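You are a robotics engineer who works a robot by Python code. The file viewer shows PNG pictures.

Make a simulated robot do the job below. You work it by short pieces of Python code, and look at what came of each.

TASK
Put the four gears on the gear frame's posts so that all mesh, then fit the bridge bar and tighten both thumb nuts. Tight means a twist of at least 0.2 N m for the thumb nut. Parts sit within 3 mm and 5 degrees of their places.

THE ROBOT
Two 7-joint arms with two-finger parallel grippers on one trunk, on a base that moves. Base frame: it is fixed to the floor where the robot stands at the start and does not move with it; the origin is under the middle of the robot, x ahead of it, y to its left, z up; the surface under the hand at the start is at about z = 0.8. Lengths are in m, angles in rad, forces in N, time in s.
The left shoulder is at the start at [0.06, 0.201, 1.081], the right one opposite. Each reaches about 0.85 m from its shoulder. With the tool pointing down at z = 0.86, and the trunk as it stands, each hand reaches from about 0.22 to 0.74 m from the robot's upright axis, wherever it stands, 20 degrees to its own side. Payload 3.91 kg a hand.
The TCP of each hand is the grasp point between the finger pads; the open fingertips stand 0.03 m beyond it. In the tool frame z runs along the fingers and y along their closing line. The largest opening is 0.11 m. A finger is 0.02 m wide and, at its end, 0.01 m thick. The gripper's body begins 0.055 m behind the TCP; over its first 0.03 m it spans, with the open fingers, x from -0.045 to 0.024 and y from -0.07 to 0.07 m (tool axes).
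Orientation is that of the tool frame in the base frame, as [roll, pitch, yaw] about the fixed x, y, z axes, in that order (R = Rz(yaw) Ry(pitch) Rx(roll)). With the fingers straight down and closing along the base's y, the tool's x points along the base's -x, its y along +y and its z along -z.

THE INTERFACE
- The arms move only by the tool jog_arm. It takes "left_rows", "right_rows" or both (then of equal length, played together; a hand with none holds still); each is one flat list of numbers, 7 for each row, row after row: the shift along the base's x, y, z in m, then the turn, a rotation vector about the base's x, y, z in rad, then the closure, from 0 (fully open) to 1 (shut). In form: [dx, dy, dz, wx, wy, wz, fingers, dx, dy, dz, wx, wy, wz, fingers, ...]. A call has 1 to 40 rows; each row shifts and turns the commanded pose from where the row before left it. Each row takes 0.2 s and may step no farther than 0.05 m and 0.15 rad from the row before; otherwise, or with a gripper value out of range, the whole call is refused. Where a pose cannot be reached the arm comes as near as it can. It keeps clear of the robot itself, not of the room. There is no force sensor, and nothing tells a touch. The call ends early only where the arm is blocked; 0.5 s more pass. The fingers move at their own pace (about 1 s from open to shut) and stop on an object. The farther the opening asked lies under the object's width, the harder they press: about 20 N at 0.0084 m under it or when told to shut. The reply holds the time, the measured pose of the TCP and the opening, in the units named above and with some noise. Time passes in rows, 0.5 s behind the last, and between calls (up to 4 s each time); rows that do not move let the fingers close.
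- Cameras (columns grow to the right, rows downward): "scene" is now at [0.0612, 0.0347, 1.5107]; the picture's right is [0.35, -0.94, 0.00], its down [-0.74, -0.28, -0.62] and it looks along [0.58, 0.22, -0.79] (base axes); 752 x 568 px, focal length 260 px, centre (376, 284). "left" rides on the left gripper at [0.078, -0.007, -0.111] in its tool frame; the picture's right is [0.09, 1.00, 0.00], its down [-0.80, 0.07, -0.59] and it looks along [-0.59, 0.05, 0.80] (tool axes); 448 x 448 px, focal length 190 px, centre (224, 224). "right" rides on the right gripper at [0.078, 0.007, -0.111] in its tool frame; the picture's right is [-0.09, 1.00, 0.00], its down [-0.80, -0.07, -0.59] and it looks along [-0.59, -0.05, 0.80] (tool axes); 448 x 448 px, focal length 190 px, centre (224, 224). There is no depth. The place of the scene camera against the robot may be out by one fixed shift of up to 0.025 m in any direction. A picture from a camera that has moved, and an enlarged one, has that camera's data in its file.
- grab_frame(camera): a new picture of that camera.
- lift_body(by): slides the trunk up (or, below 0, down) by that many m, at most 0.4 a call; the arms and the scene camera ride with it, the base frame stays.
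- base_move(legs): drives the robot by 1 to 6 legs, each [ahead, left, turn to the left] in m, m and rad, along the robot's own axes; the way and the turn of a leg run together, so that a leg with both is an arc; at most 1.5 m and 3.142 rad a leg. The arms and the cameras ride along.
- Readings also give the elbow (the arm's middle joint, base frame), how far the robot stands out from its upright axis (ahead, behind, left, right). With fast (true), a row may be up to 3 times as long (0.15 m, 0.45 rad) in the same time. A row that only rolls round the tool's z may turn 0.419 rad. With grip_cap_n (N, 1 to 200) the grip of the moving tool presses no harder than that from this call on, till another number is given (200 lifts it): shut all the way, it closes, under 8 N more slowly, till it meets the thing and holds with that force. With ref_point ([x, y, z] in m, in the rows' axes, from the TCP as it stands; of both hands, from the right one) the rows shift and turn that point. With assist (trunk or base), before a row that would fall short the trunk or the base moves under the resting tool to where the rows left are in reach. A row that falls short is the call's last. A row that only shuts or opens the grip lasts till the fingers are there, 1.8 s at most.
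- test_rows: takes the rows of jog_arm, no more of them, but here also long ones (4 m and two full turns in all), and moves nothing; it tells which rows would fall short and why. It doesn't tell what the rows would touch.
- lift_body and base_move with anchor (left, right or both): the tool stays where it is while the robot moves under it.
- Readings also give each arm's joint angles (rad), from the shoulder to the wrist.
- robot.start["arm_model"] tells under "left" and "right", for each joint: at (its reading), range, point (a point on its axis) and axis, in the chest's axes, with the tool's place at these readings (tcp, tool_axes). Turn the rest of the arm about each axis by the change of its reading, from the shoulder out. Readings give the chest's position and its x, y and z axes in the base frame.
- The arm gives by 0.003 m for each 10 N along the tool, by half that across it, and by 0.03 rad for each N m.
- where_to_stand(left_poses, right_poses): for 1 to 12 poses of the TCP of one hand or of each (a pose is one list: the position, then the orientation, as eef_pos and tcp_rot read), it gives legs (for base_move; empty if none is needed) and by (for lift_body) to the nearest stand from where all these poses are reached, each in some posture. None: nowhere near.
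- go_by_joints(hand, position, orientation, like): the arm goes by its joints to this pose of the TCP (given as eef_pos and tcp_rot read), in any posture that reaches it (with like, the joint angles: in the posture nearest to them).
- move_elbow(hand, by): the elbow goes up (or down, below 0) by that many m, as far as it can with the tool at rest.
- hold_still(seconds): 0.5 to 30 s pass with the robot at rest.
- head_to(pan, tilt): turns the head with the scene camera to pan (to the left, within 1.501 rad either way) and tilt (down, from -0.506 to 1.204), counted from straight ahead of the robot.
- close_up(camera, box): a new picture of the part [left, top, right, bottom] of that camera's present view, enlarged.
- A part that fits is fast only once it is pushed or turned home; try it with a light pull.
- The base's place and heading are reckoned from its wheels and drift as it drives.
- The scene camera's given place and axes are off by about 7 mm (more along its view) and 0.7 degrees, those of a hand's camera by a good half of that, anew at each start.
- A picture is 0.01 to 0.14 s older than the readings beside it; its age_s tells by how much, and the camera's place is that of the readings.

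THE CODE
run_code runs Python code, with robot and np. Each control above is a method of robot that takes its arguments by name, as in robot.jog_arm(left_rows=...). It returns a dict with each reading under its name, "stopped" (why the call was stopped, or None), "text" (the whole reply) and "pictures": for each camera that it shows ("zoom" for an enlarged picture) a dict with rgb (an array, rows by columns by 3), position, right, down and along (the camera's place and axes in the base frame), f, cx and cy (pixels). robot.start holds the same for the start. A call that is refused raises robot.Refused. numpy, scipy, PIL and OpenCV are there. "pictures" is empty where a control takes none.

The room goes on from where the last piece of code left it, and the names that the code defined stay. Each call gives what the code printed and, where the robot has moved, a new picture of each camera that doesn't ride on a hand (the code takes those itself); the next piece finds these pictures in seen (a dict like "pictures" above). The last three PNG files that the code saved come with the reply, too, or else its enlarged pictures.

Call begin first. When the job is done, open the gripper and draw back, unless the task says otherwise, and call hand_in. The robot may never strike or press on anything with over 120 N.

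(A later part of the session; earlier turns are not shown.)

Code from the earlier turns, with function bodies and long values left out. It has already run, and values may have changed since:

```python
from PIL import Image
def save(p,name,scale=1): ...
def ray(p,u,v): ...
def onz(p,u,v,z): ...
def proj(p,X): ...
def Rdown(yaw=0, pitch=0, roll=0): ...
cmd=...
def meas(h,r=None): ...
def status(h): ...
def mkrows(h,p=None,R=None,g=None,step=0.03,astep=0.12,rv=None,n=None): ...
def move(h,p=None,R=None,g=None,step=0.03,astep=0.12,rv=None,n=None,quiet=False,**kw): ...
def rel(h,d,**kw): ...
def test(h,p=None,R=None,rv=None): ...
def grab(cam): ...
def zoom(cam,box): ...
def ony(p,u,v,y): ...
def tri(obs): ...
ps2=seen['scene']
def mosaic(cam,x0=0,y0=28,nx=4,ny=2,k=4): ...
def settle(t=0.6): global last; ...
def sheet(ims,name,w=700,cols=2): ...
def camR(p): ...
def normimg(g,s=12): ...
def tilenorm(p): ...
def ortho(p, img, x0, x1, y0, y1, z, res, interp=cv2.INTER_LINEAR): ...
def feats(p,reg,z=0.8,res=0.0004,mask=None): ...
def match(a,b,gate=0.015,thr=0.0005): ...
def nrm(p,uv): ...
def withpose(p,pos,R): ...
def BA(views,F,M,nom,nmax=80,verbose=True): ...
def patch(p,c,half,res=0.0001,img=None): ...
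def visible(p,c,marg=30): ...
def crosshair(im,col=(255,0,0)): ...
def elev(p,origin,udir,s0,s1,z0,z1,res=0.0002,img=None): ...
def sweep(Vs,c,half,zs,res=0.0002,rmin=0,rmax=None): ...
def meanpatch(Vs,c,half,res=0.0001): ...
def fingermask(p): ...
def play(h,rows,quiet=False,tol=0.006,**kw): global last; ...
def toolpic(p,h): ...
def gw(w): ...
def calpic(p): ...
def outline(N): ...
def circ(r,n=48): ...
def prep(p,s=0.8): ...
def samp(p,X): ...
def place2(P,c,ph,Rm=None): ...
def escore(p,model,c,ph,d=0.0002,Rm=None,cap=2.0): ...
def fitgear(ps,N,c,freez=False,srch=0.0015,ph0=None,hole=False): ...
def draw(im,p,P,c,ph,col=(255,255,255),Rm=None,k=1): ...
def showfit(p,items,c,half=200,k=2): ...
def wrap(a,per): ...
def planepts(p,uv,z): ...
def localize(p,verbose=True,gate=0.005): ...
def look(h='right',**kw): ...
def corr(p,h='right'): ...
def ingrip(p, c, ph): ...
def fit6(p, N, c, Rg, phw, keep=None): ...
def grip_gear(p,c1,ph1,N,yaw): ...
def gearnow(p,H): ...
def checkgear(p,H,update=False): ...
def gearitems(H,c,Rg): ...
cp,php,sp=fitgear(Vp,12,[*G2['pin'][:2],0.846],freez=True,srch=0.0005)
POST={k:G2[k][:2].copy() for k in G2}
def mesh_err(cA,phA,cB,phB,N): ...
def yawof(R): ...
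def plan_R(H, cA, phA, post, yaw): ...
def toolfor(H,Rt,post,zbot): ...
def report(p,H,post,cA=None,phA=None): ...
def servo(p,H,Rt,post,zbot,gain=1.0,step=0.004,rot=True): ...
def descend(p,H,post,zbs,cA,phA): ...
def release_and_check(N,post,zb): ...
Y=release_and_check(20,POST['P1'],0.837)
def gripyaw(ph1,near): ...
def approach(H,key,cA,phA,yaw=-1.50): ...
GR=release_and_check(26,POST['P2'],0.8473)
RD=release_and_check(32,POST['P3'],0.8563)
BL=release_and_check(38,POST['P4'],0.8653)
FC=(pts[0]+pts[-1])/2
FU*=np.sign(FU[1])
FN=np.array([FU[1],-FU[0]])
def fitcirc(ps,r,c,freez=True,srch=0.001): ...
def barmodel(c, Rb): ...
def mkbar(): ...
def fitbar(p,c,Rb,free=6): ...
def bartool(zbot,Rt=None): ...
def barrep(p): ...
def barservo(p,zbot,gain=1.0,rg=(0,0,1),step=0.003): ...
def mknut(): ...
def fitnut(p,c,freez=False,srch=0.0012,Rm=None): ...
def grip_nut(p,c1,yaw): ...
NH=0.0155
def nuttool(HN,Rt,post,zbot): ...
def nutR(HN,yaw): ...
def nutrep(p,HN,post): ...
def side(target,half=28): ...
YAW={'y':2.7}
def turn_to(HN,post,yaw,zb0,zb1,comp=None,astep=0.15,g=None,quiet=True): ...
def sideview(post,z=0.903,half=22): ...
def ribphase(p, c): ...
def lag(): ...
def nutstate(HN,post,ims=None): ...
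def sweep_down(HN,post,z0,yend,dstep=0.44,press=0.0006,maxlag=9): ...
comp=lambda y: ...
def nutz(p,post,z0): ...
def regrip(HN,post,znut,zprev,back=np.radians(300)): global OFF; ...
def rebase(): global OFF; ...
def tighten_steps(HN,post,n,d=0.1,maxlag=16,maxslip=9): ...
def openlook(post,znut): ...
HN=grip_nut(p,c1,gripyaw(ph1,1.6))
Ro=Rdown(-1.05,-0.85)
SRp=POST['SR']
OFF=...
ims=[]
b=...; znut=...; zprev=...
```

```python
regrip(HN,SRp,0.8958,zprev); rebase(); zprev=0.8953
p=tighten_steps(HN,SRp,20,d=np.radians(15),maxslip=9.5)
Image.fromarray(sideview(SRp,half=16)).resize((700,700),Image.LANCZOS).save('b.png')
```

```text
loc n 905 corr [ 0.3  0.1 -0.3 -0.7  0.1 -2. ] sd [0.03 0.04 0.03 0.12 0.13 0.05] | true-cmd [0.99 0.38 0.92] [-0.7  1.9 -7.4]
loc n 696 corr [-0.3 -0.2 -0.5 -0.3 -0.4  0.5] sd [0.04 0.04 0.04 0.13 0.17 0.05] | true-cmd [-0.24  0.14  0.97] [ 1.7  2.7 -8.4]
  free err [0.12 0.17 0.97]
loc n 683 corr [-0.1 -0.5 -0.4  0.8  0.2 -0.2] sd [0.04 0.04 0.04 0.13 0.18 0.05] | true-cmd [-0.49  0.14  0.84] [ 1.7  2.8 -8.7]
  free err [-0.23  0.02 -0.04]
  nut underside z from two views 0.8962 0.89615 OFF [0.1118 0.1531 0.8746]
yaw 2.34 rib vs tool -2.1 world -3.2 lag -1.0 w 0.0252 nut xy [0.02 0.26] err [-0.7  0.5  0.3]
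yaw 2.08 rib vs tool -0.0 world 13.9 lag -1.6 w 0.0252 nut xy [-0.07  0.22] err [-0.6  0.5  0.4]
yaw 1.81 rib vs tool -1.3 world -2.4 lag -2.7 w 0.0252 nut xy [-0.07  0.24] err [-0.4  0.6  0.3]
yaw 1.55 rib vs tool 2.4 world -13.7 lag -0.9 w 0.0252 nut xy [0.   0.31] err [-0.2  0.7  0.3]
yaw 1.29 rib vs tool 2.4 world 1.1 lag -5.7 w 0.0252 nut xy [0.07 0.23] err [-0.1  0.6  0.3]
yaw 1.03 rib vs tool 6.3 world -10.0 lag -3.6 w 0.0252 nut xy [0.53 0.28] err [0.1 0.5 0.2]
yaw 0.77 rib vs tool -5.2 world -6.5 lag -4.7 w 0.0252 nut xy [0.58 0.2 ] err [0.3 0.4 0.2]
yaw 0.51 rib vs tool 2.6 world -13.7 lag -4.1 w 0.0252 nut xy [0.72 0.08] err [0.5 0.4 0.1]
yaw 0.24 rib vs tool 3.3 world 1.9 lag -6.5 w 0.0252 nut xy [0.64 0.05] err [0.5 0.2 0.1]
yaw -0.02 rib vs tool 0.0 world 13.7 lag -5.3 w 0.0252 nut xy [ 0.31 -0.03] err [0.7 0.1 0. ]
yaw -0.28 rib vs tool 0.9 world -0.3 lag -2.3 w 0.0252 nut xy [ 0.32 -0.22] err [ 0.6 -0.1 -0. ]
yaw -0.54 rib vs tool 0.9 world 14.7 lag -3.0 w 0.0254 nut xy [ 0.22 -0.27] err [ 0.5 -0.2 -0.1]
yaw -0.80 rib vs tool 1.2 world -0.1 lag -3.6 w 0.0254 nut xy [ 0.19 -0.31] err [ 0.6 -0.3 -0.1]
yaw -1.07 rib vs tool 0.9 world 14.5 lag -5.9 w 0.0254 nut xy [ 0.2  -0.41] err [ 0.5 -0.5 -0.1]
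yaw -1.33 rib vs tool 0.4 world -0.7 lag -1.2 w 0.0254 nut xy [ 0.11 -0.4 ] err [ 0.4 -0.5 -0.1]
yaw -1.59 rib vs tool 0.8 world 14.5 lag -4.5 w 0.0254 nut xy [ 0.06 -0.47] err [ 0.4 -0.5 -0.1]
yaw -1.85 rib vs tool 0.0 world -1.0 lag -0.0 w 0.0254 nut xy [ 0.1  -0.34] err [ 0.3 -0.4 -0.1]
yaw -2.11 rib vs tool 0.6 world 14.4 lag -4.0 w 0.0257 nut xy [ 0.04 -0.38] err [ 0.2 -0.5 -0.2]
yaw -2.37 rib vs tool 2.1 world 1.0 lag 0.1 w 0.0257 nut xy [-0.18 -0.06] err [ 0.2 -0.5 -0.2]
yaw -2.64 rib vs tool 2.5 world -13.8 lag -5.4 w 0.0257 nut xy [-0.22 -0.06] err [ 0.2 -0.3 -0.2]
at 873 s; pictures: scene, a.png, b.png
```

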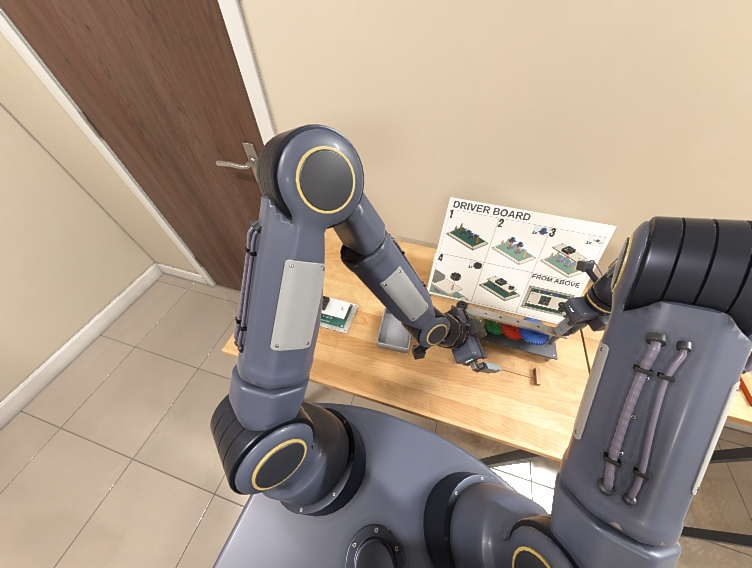

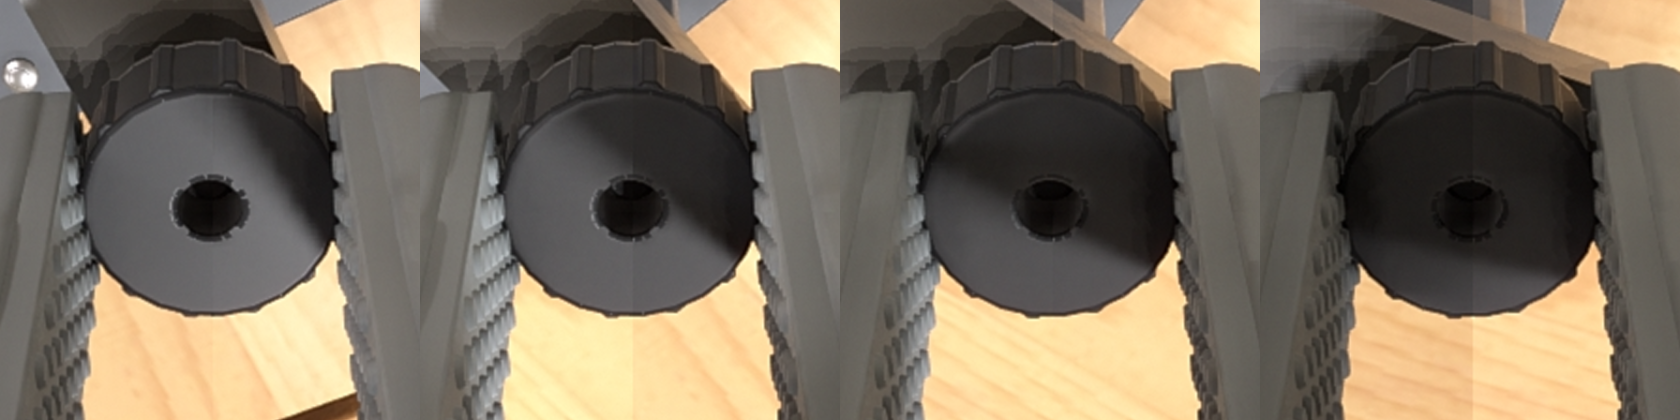

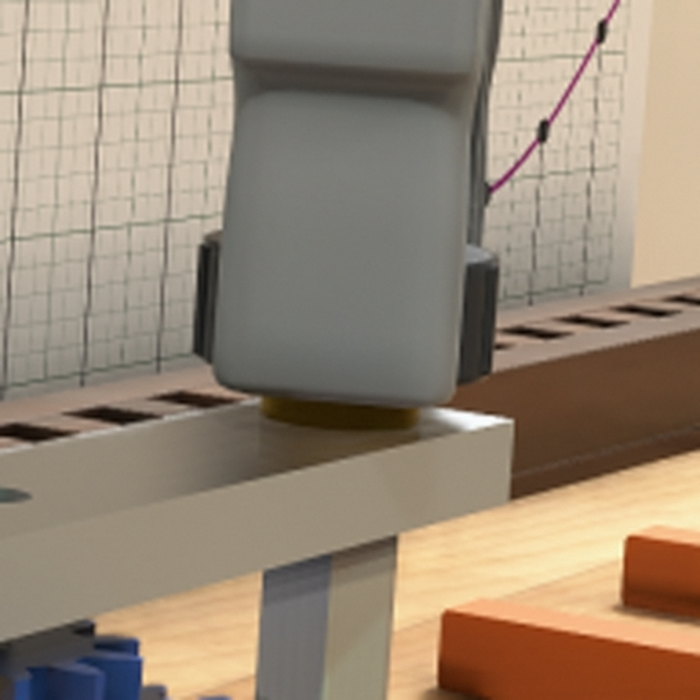

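```python
regrip(HN,SRp,0.8951,zprev,back=np.radians(270)); rebase(); zprev=0.895
p=tighten_steps(HN,SRp,22,d=0.1,maxslip=10,maxlag=20)
```

```text
loc n 864 corr [ 0.1 -0.4 -0.8  0.3 -0.4 -0. ] sd [0.04 0.04 0.03 0.13 0.14 0.05] | true-cmd [ 0.48  0.69 -0.73] [-3.5  0.6 -6.8]
loc n 1330 corr [-0.   0.5 -0.7 -1.1 -1.  -2.3] sd [0.02 0.03 0.03 0.12 0.09 0.05] | true-cmd [-0.19 -0.37 -0.29] [ 0.7  4.5 -7.4]
  free err [ 0.06 -0.36 -0.29]
  nut underside z from two views 0.8955 0.8954 OFF [0. 0. 0.]
yaw 1.98 rib vs tool 5.7 world 13.7 lag -4.2 w 0.0254 nut xy [-0.09  0.37] err [-0.2 -0.2 -0.1]
yaw 1.88 rib vs tool 1.9 world 4.4 lag 0.3 w 0.0254 nut xy [-0.11  0.36] err [-0.2 -0.2 -0.1]
yaw 1.78 rib vs tool 1.4 world -2.1 lag -4.4 w 0.0254 nut xy [-0.09  0.37] err [-0.2 -0.3 -0.2]
yaw 1.68 rib vs tool 2.0 world -7.3 lag -5.3 w 0.0254 nut xy [-0.05  0.38] err [-0.3 -0.2 -0.2]
yaw 1.58 rib vs tool 3.3 world -11.5 lag -1.5 w 0.0254 nut xy [-0.02  0.36] err [-0.3 -0.1 -0.1]
yaw 1.48 rib vs tool 5.5 world 14.9 lag -3.9 w 0.0254 nut xy [0.02 0.33] err [-0.3 -0.1 -0.1]
yaw 1.38 rib vs tool 1.1 world 4.9 lag -0.3 w 0.0254 nut xy [0.06 0.34] err [-0.3 -0.1 -0.1]
yaw 1.28 rib vs tool 7.2 world 5.2 lag -3.0 w 0.0259 nut xy [0.07 0.34] err [-0.2  0.  -0.1]
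yaw 1.18 rib vs tool 13.6 world 6.0 lag 0.1 w 0.0258 nut xy [0.1  0.33] err [-0.3 -0.2 -0.1]
at 898 s; pictures: scene, a.png
```

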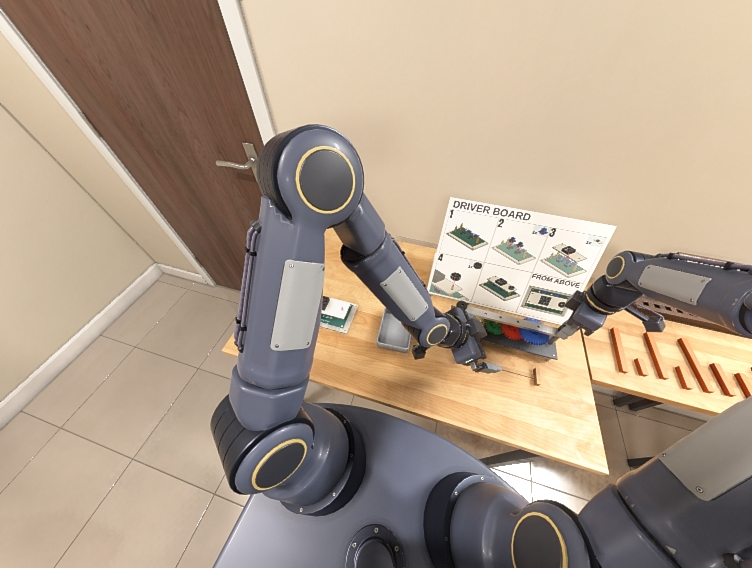

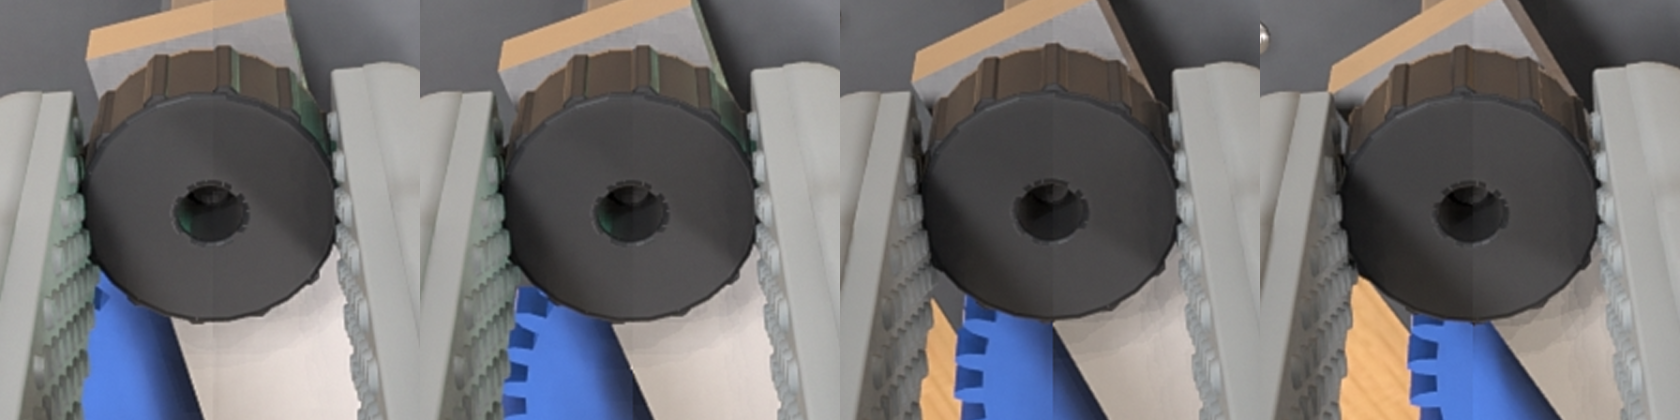

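```python
def final_twist(post,near=1.9,n=6):
    global OFF
    p,a,pa=openlook(post,0.8953); print('open: phase',np.degrees(pa).round(1),'lag',(corr(p)[1].as_rotvec()[2]*1000).round(1))
    turn_to(HN,post,gripyaw(pa,near),zprev,zprev,comp)
    for i in range(3):
        p=look(); c,Rg=gearnow(p,HN); e=c-np.array([*post,zprev+NH])
        if np.linalg.norm(e[:2])<0.0005 and abs(e[2])<0.0007: break
        OFF=OFF+e*0.7; turn_to(HN,post,YAW['y'],zprev,zprev,comp)
    rebase()
    _,pa0,_=fitnut(p,[*post,0.8953+NH],srch=0.0006)
    move('right',g=1.0,quiet=True); settle()
    p=tighten_steps(HN,post,n,d=0.06,maxslip=7.5,maxlag=25)
    p,a,pa=openlook(post,0.8953); print('phase',np.degrees(pa0).round(1),'->',np.degrees(pa).round(1),'lag open',(corr(p)[1].as_rotvec()[2]*1000).round(1))
final_twist(SRp)
final_twist(SRp)
Image.fromarray(sideview(SRp,half=16)).resize((700,700),Image.LANCZOS).save('b.png')
```

```text
loc n 1531 corr [-0.6 -0.  -0.6  0.  -1.3 -0.7] sd [0.03 0.02 0.02 0.07 0.13 0.03] | true-cmd [-0.32 -0.23 -0.07] [-0.1  7.5 -8.8]
open: phase 6.8 lag -8.8
loc n 1411 corr [-0.1 -1.2 -1.3  1.3  0.8  0.6] sd [0.03 0.03 0.03 0.12 0.1  0.05] | true-cmd [-0.85 -0.32 -0.06] [-2.9  3.2 -9. ]
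loc n 1360 corr [-0.1 -1.1 -0.2  1.2  1.1  0.3] sd [0.03 0.03 0.03 0.12 0.1  0.05] | true-cmd [-0.64 -0.31 -0.05] [-2.9  3.2 -9.4]
yaw 1.89 rib vs tool 2.2 world 5.4 lag -2.2 w 0.0256 nut xy [-0.06  0.23] err [-0.3  0.1  0.1]
yaw 1.83 rib vs tool 0.5 world 0.3 lag -2.4 w 0.0256 nut xy [-0.05  0.19] err [-0.3  0.2  0.1]
yaw 1.77 rib vs tool 1.8 world -1.9 lag -1.5 w 0.0256 nut xy [-0.08  0.24] err [-0.3  0.2  0.1]
yaw 1.71 rib vs tool 2.0 world -4.9 lag 0.8 w 0.0256 nut xy [-0.02  0.24] err [-0.4  0.2  0.1]
yaw 1.65 rib vs tool 2.5 world -8.0 lag -2.3 w 0.0256 nut xy [-0.01  0.23] err [-0.3  0.2  0. ]
yaw 1.59 rib vs tool 4.5 world -9.3 lag 0.7 w 0.0257 nut xy [-0.02  0.24] err [-0.2 -0.3 -0. ]
loc n 1572 corr [-0.3 -1.  -0.5  0.3 -0.  -0.8] sd [0.03 0.03 0.02 0.1  0.11 0.04] | true-cmd [-0.08 -0.23  0.08] [ 2.5  2.9 -8.2]
phase 5.9 -> -10.5 lag open -8.2
loc n 1503 corr [-0.3 -1.  -0.5  0.3 -0.1 -0.8] sd [0.03 0.03 0.02 0.1  0.11 0.04] | true-cmd [-0.11 -0.21  0.08] [ 2.4  2.9 -8.1]
open: phase -10.6 lag -8.1
loc n 1482 corr [-0.2 -0.2  0.2 -0.5 -0.1  0.7] sd [0.03 0.03 0.02 0.11 0.11 0.05] | true-cmd [0.14 0.47 0.06] [-4.2  1.9 -5.4]
loc n 1472 corr [-0.2  0.7  0.2  0.4 -0.7 -0.6] sd [0.03 0.03 0.02 0.11 0.11 0.05] | true-cmd [0.02 0.22 0.12] [-4.2  1.9 -5.5]
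yaw 1.59 rib vs tool 2.9 world -11.3 lag -3.0 w 0.0256 nut xy [-0.01  0.17] err [-0.2 -0.1  0.2]
yaw 1.53 rib vs tool 5.6 world -12.0 lag -1.9 w 0.0256 nut xy [0.06 0.19] err [-0.3 -0.   0.1]
yaw 1.47 rib vs tool 7.0 world -14.1 lag -2.5 w 0.0256 nut xy [0.01 0.17] err [-0.3  0.2  0.1]
yaw 1.41 rib vs tool 7.9 world 13.5 lag -1.0 w 0.0260 nut xy [0.02 0.17] err [-0.3  0.   0.1]
loc n 1595 corr [-0.8 -0.4  0.3 -0.4 -0.1  0.2] sd [0.03 0.02 0.02 0.08 0.11 0.04] | true-cmd [-0.32  0.04  0.17] [-1.6  6.9 -9.8]
phase -9.0 -> 14.4 lag open -9.8
at 926 s; pictures: scene, a.png, b.png
```

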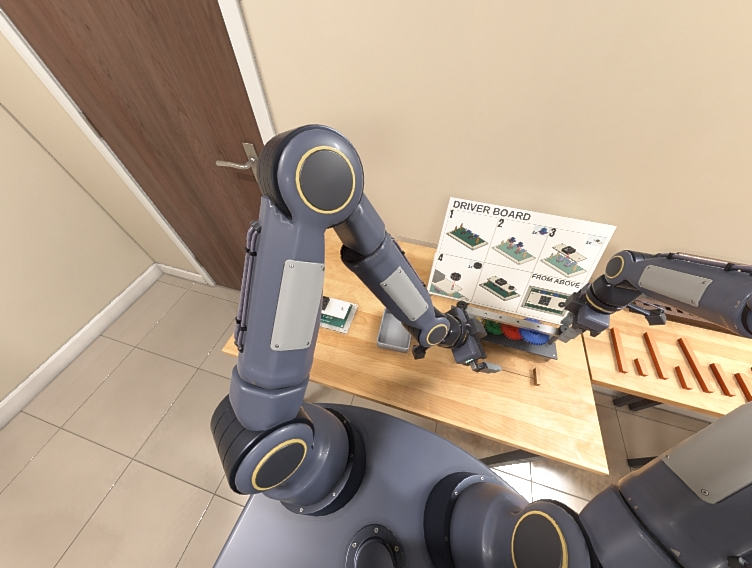

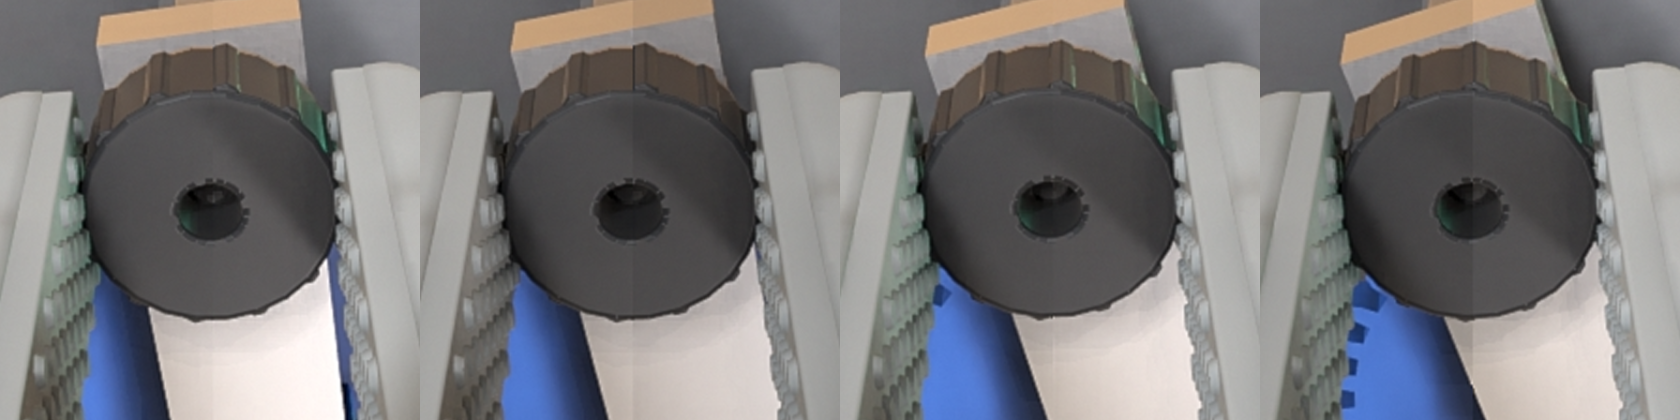

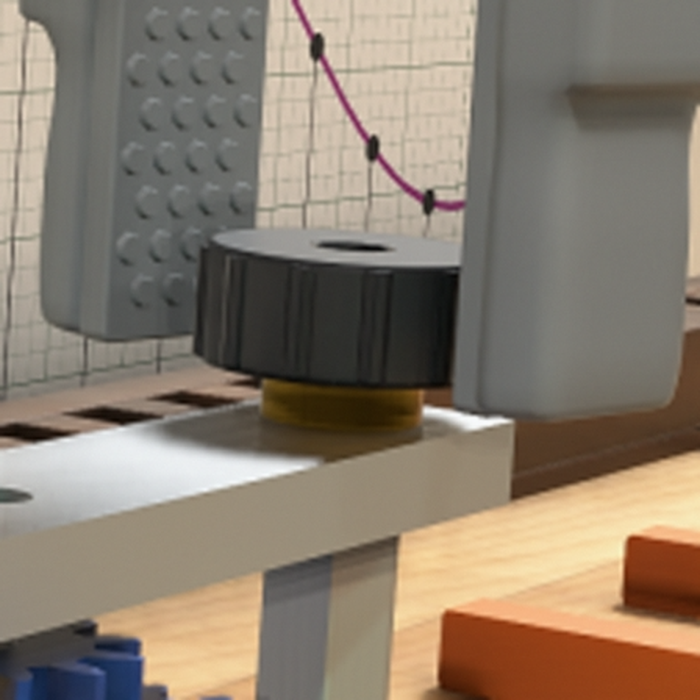

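```python
rel('right',[0,0,0.03],step=0.008,quiet=True); rel('right',[0,0,0.03],quiet=True)
move('left',p=[0.505,0.11,1.0],step=0.02,quiet=True)
move('left',p=[0.51,0.30,1.03],quiet=True)
move('left',p=[0.48,0.58,1.08],R=Rdown(-0.6))
SLp=POST['SL']; OFF=np.zeros(3)
YAW['y']=1.7; Rt=nutR(HN,1.7)
move('right',p=nuttool(HN,Rt,SLp,0.955),R=Rt,quiet=True)
zprev=0.955
for zb in (0.92,0.905):
    turn_to(HN,SLp,1.7,zprev,zb,comp); zprev=zb
    p=look(); c,Rg=gearnow(p,HN); e=c-np.array([*SLp,zb+NH]); OFF=OFF+0.8*e; print(e*1000)
turn_to(HN,SLp,1.7,zprev,0.895,comp); zprev=0.895; rebase()
final_twist(SLp,near=1.7)
```

```text
left cmd [0.48 0.58 1.08] err mm [ 0.5 -1.1  1. ] rot err mrad [ 3.  8. -1.] w 0.1097 q [1.506, 0.166, 1.358, 1.812, -0.534, 1.283, -0.6] stop None
loc n 1552 corr [ 0.3 -0.  -0.3  0.7  1.6 -0.6] sd [0.03 0.03 0.02 0.1  0.09 0.05] | true-cmd [0.06 0.06 0.27] [ -4.3   0.  -10.5]
[ 0.3358 -0.0231  0.2713]
loc n 1436 corr [ 0.8 -0.4 -0.   0.6 -0.2 -0.2] sd [0.03 0.03 0.02 0.1  0.1  0.06] | true-cmd [-0.37  0.03  0.23] [ -4.2  -0.2 -10.5]
[-0.3661 -0.039   0.0138]
loc n 1344 corr [ 0.4  0.4 -0.   0.4  0.8 -0.8] sd [0.03 0.03 0.02 0.11 0.1  0.06] | true-cmd [-0.2   0.04  0.22] [ -4.2  -0.  -10.6]
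open: phase -8.0 lag -10.6
loc n 1312 corr [ 0.4  0.4 -0.   0.5  0.7 -0.7] sd [0.03 0.04 0.02 0.12 0.11 0.07] | true-cmd [-0.2   0.04  0.25] [-4.1 -0.1 -3.6]
yaw 1.63 rib vs tool 2.1 world -9.3 lag 1.2 w 0.0255 nut xy [-0.1   0.25] err [-0.2  0.2 -0. ]
yaw 1.57 rib vs tool 2.8 world -12.0 lag 0.8 w 0.0255 nut xy [-0.06  0.24] err [-0.2  0.2 -0. ]
yaw 1.51 rib vs tool 5.1 world -13.1 lag 0.6 w 0.0258 nut xy [-0.02  0.23] err [-0.2  0.5 -0. ]
yaw 1.45 rib vs tool 8.2 world -13.6 lag -2.2 w 0.0260 nut xy [-0.03  0.25] err [-0.1  0.3 -0.1]
loc n 1299 corr [ 0.7 -0.6 -0.4  0.   0.9 -1.1] sd [0.03 0.03 0.02 0.1  0.1  0.05] | true-cmd [-0.23  0.68  0.23] [-4.2  1.7 -7. ]
phase -7.9 -> -14.2 lag open -7.0
at 956 s; pictures: scene, a.png
```

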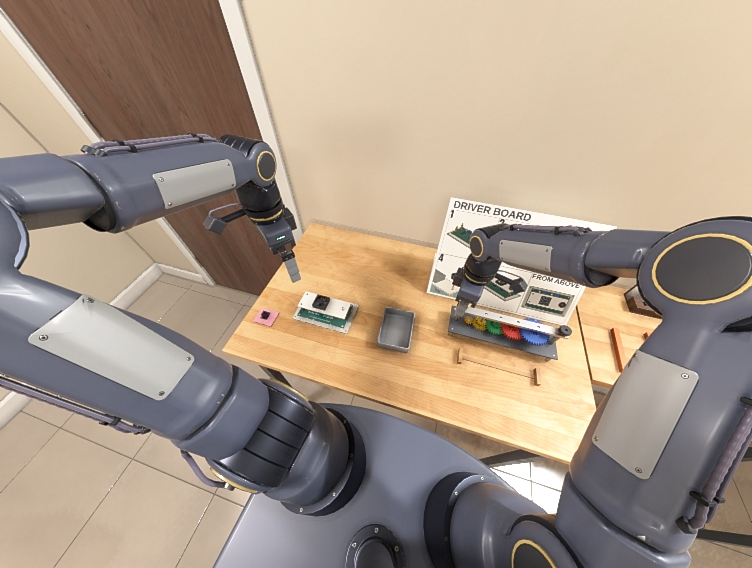

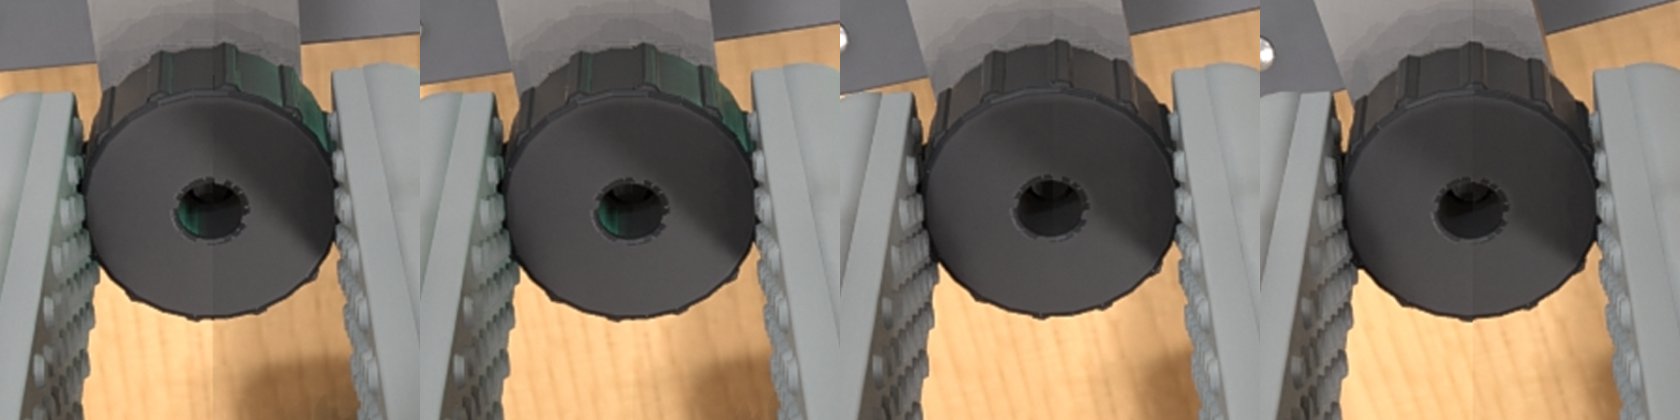

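```python
rel('right',[0,0,0.03],step=0.008,quiet=True); rel('right',[0,0,0.04],quiet=True)
move('right',p=[0.56,0.03,1.0],R=Rdown(0.068),g=0,quiet=True)
move('right',p=[0.575,0.03,0.98],R=Rdown(0.068,-0.5),quiet=True)
pa_=look()
move('right',p=[0.555,0.03,0.945],R=Rdown(0.068,-0.75),step=0.015)
pb_=look()
prev=(cp,php)
for nm,N,k,g_ in (('yellow',20,'P1',Y),('green',26,'P2',GR),('red',32,'P3',RD),('blue',38,'P4',BL)):
    b,pb,sb=fitgear([pa_,pb_],N,g_[2],freez=True,srch=0.0005,ph0=g_[3])
    print(nm,'wheel top',b,'off post mm',((b[:2]-POST[k])*1000).round(1),'phase change deg',np.degrees(pb-g_[3]).round(1),'mesh err mm',round(mesh_err(prev[0],prev[1],b,pb,N),2)); prev=(g_[0],g_[1])
Image.fromarray(pb_['rgb'][::-1,::-1][:600,250:1550]).save('a.png')
Image.fromarray(elev(pb_,FC-0.011*FN,-FU,-0.155,0.155,0.82,0.93,res=0.0002)).save('b.png')
```

```text
loc n 1216 corr [-0.  -0.4 -0.4  0.3 -0.5  0.3] sd [0.03 0.03 0.02 0.06 0.12 0.04] | true-cmd [-0.87 -0.39 -0.2 ] [ 4.4  3.5 -7.7]
right cmd [0.555 0.03  0.945] err mm [-0.6  0.1  0.3] rot err mrad [ 5.  3. -8.] w 0.11 q [-0.963, 0.752, -1.068, 2.388, -0.531, -0.49, 0.66] stop None
loc n 738 corr [-0.2  0.3 -0.4 -0.6 -0.3  0.4] sd [0.05 0.04 0.07 0.14 0.16 0.1 ] | true-cmd [-1.03  0.2  -0.1 ] [ 5.5  3.7 -5.4]
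yellow wheel top [0.6198 0.0934 0.8451] off post mm [-0.  0.] phase change deg 0.0 mesh err mm 0.22
green wheel top [0.6221 0.0555 0.8542] off post mm [-0.2 -0.1] phase change deg 0.0 mesh err mm 0.47
red wheel top [0.6251 0.0115 0.8633] off post mm [-0.2 -0.1] phase change deg 0.0 mesh err mm 0.35
blue wheel top [ 0.6285 -0.0384  0.8723] off post mm [-0.4  0.2] phase change deg -0.0 mesh err mm 0.32
at 964 s; pictures: scene, a.png, b.png
```

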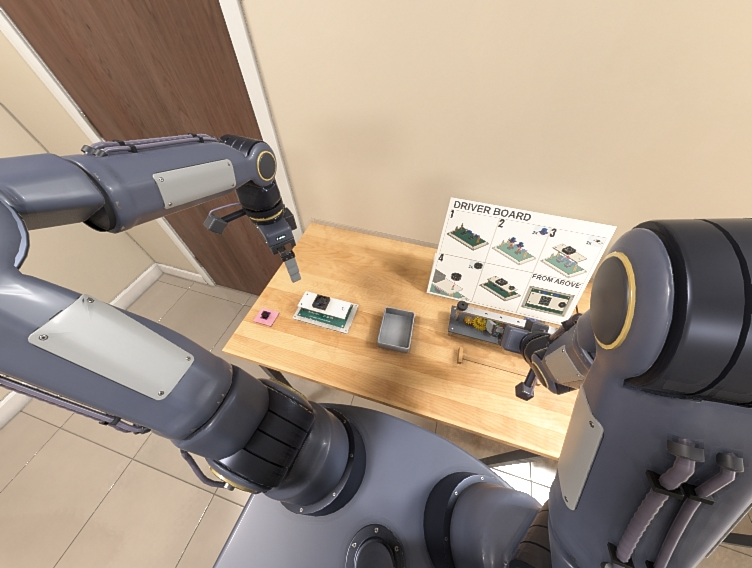

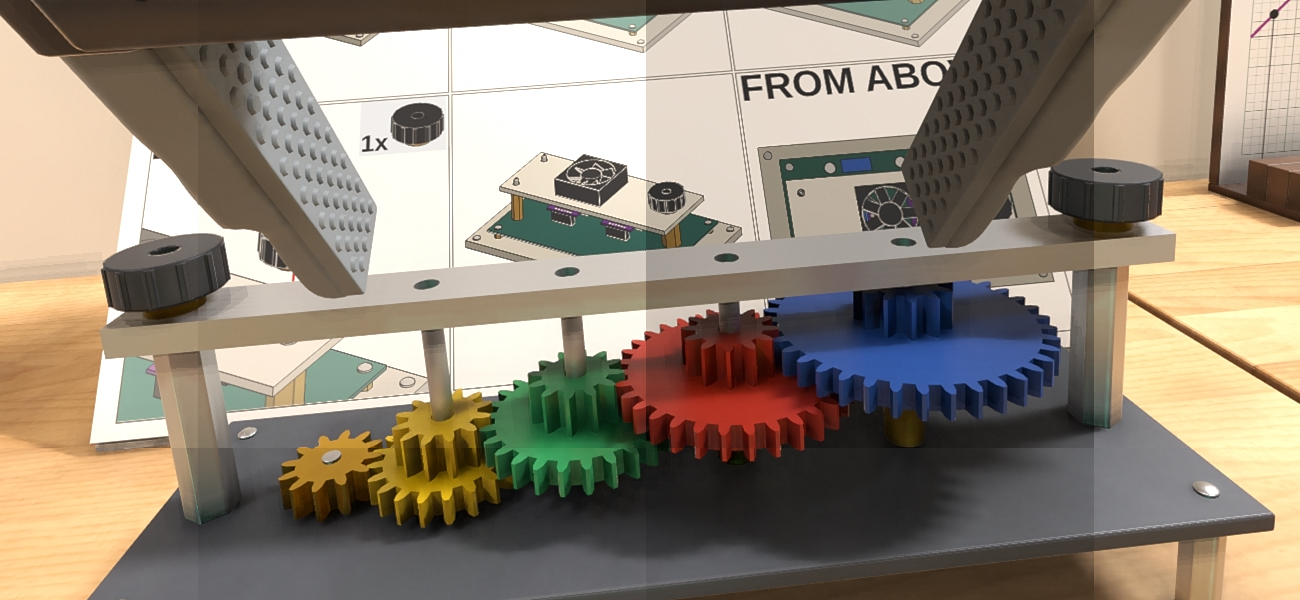

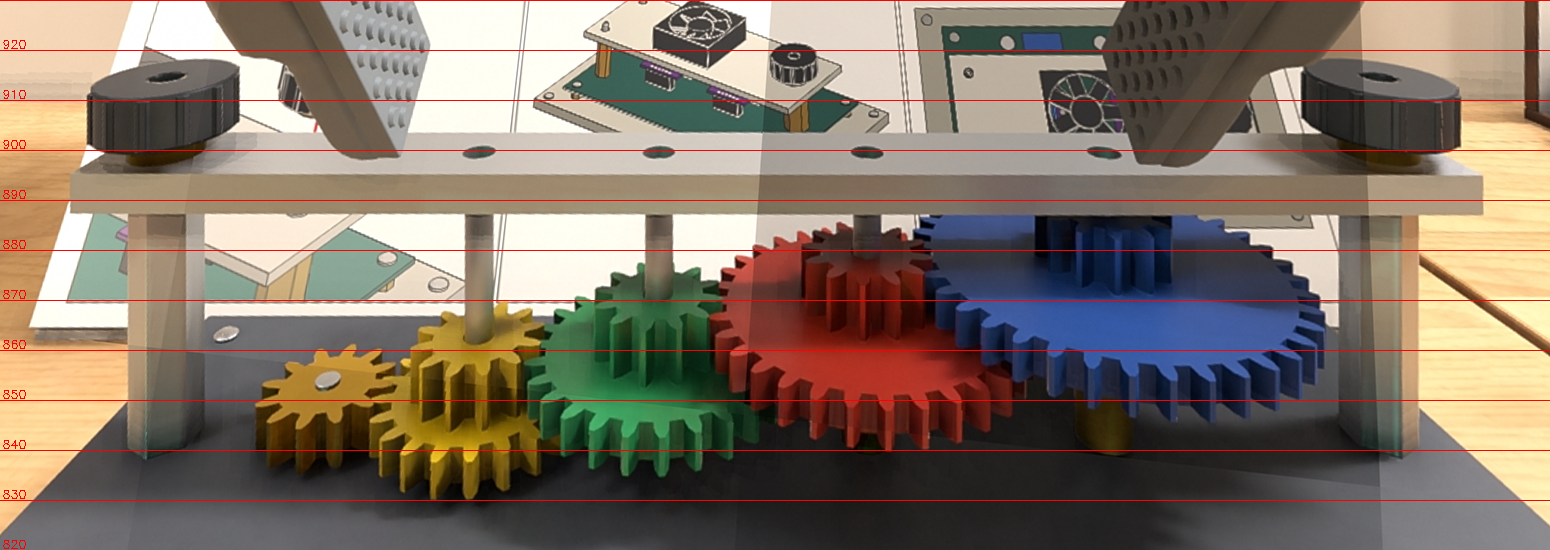

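```python
move('right',p=[0.55,0.02,1.02],R=Rdown(0.068,-0.2),quiet=True)
move('right',p=[0.43,-0.14,1.10],R=Rdown(0),g=0)
move('left',p=[0.40,0.63,1.10],R=Rdown(0),g=0)
settle(3)
s=grab('scene')
sheet([ps2['rgb'][180:450,215:752],s['rgb'][180:450,215:752]],'a.png',w=1074,cols=1)
save(zoom('scene',[435,285,585,398]),'b.png',1.6)
```

```text
right cmd [ 0.43 -0.14  1.1 ] err mm [-1.4  0.5  1.4] rot err mrad [  1.   3. -11.] w 0.11 q [-0.23, -0.134, -0.415, 1.929, -0.414, 1.297, -0.072] stop None
left cmd [0.4  0.63 1.1 ] err mm [-1.2 -2.3  0.3] rot err mrad [-1.  6. -2.] w 0.1097 q [1.689, -0.302, 0.916, 1.88, -0.016, 1.204, -0.757] stop None
at 973 s; pictures: scene, a.png, b.png
```

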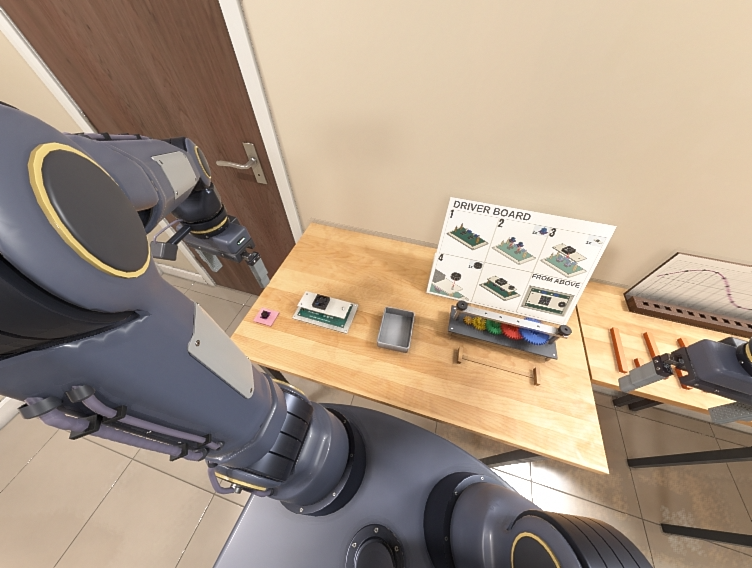

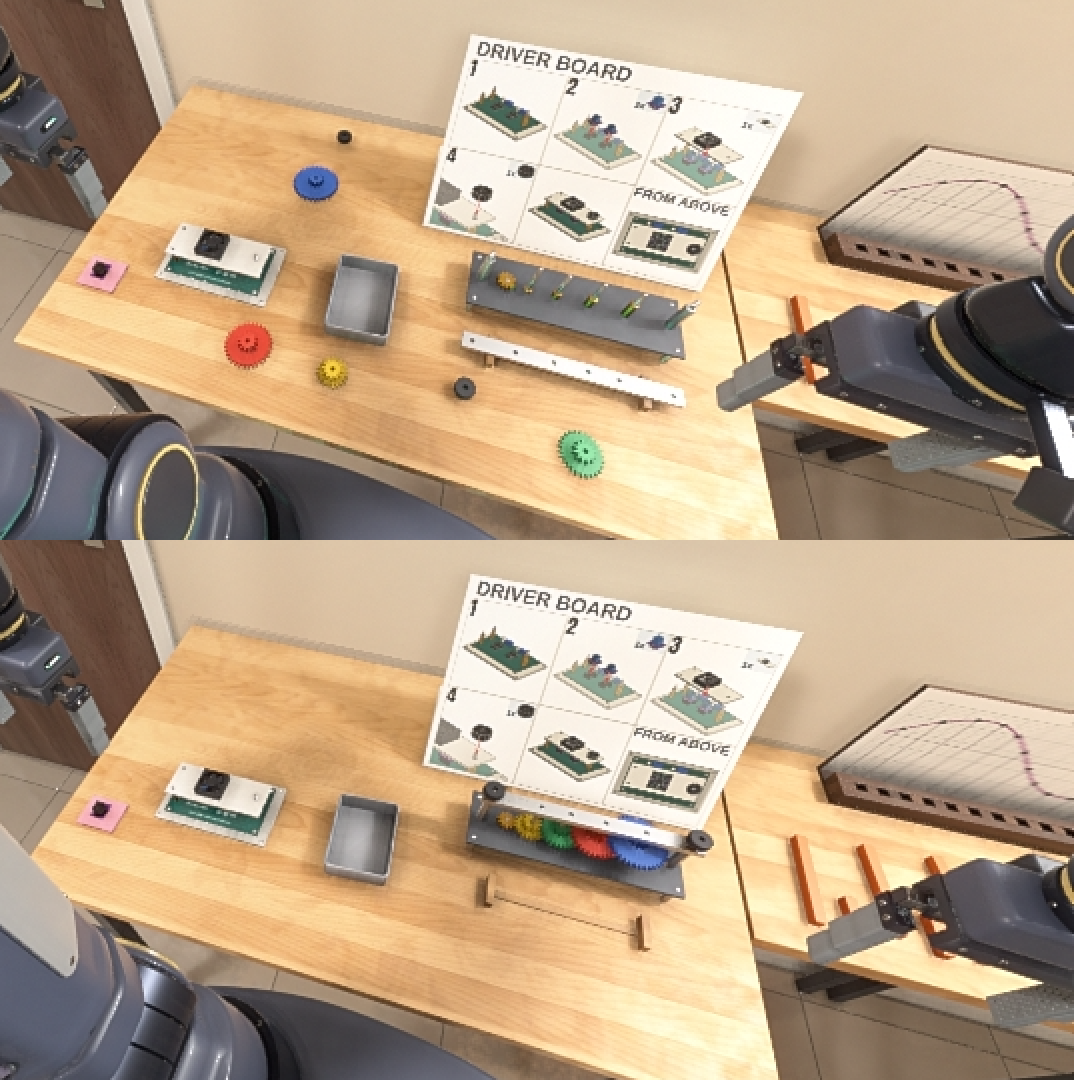

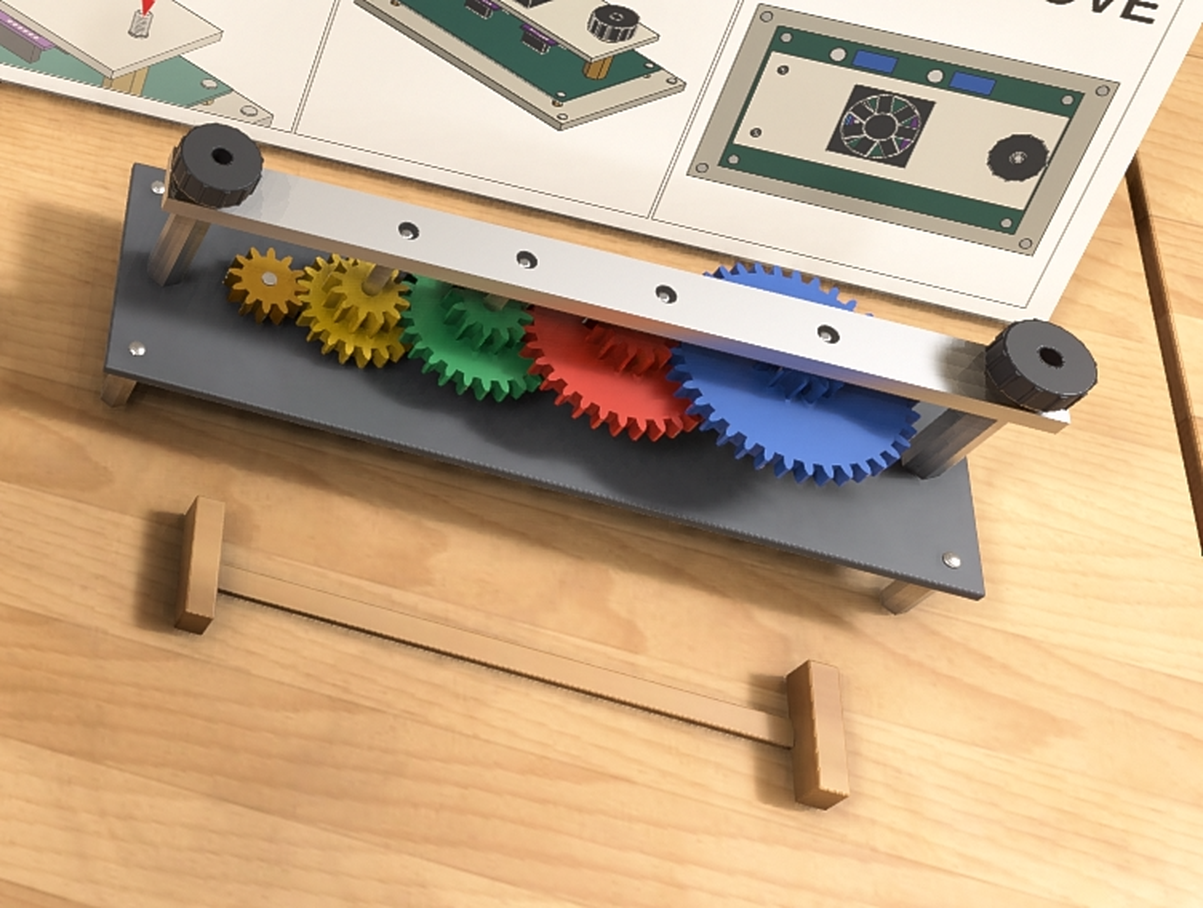

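Request:
hand_in()

```text
Handed in.
```

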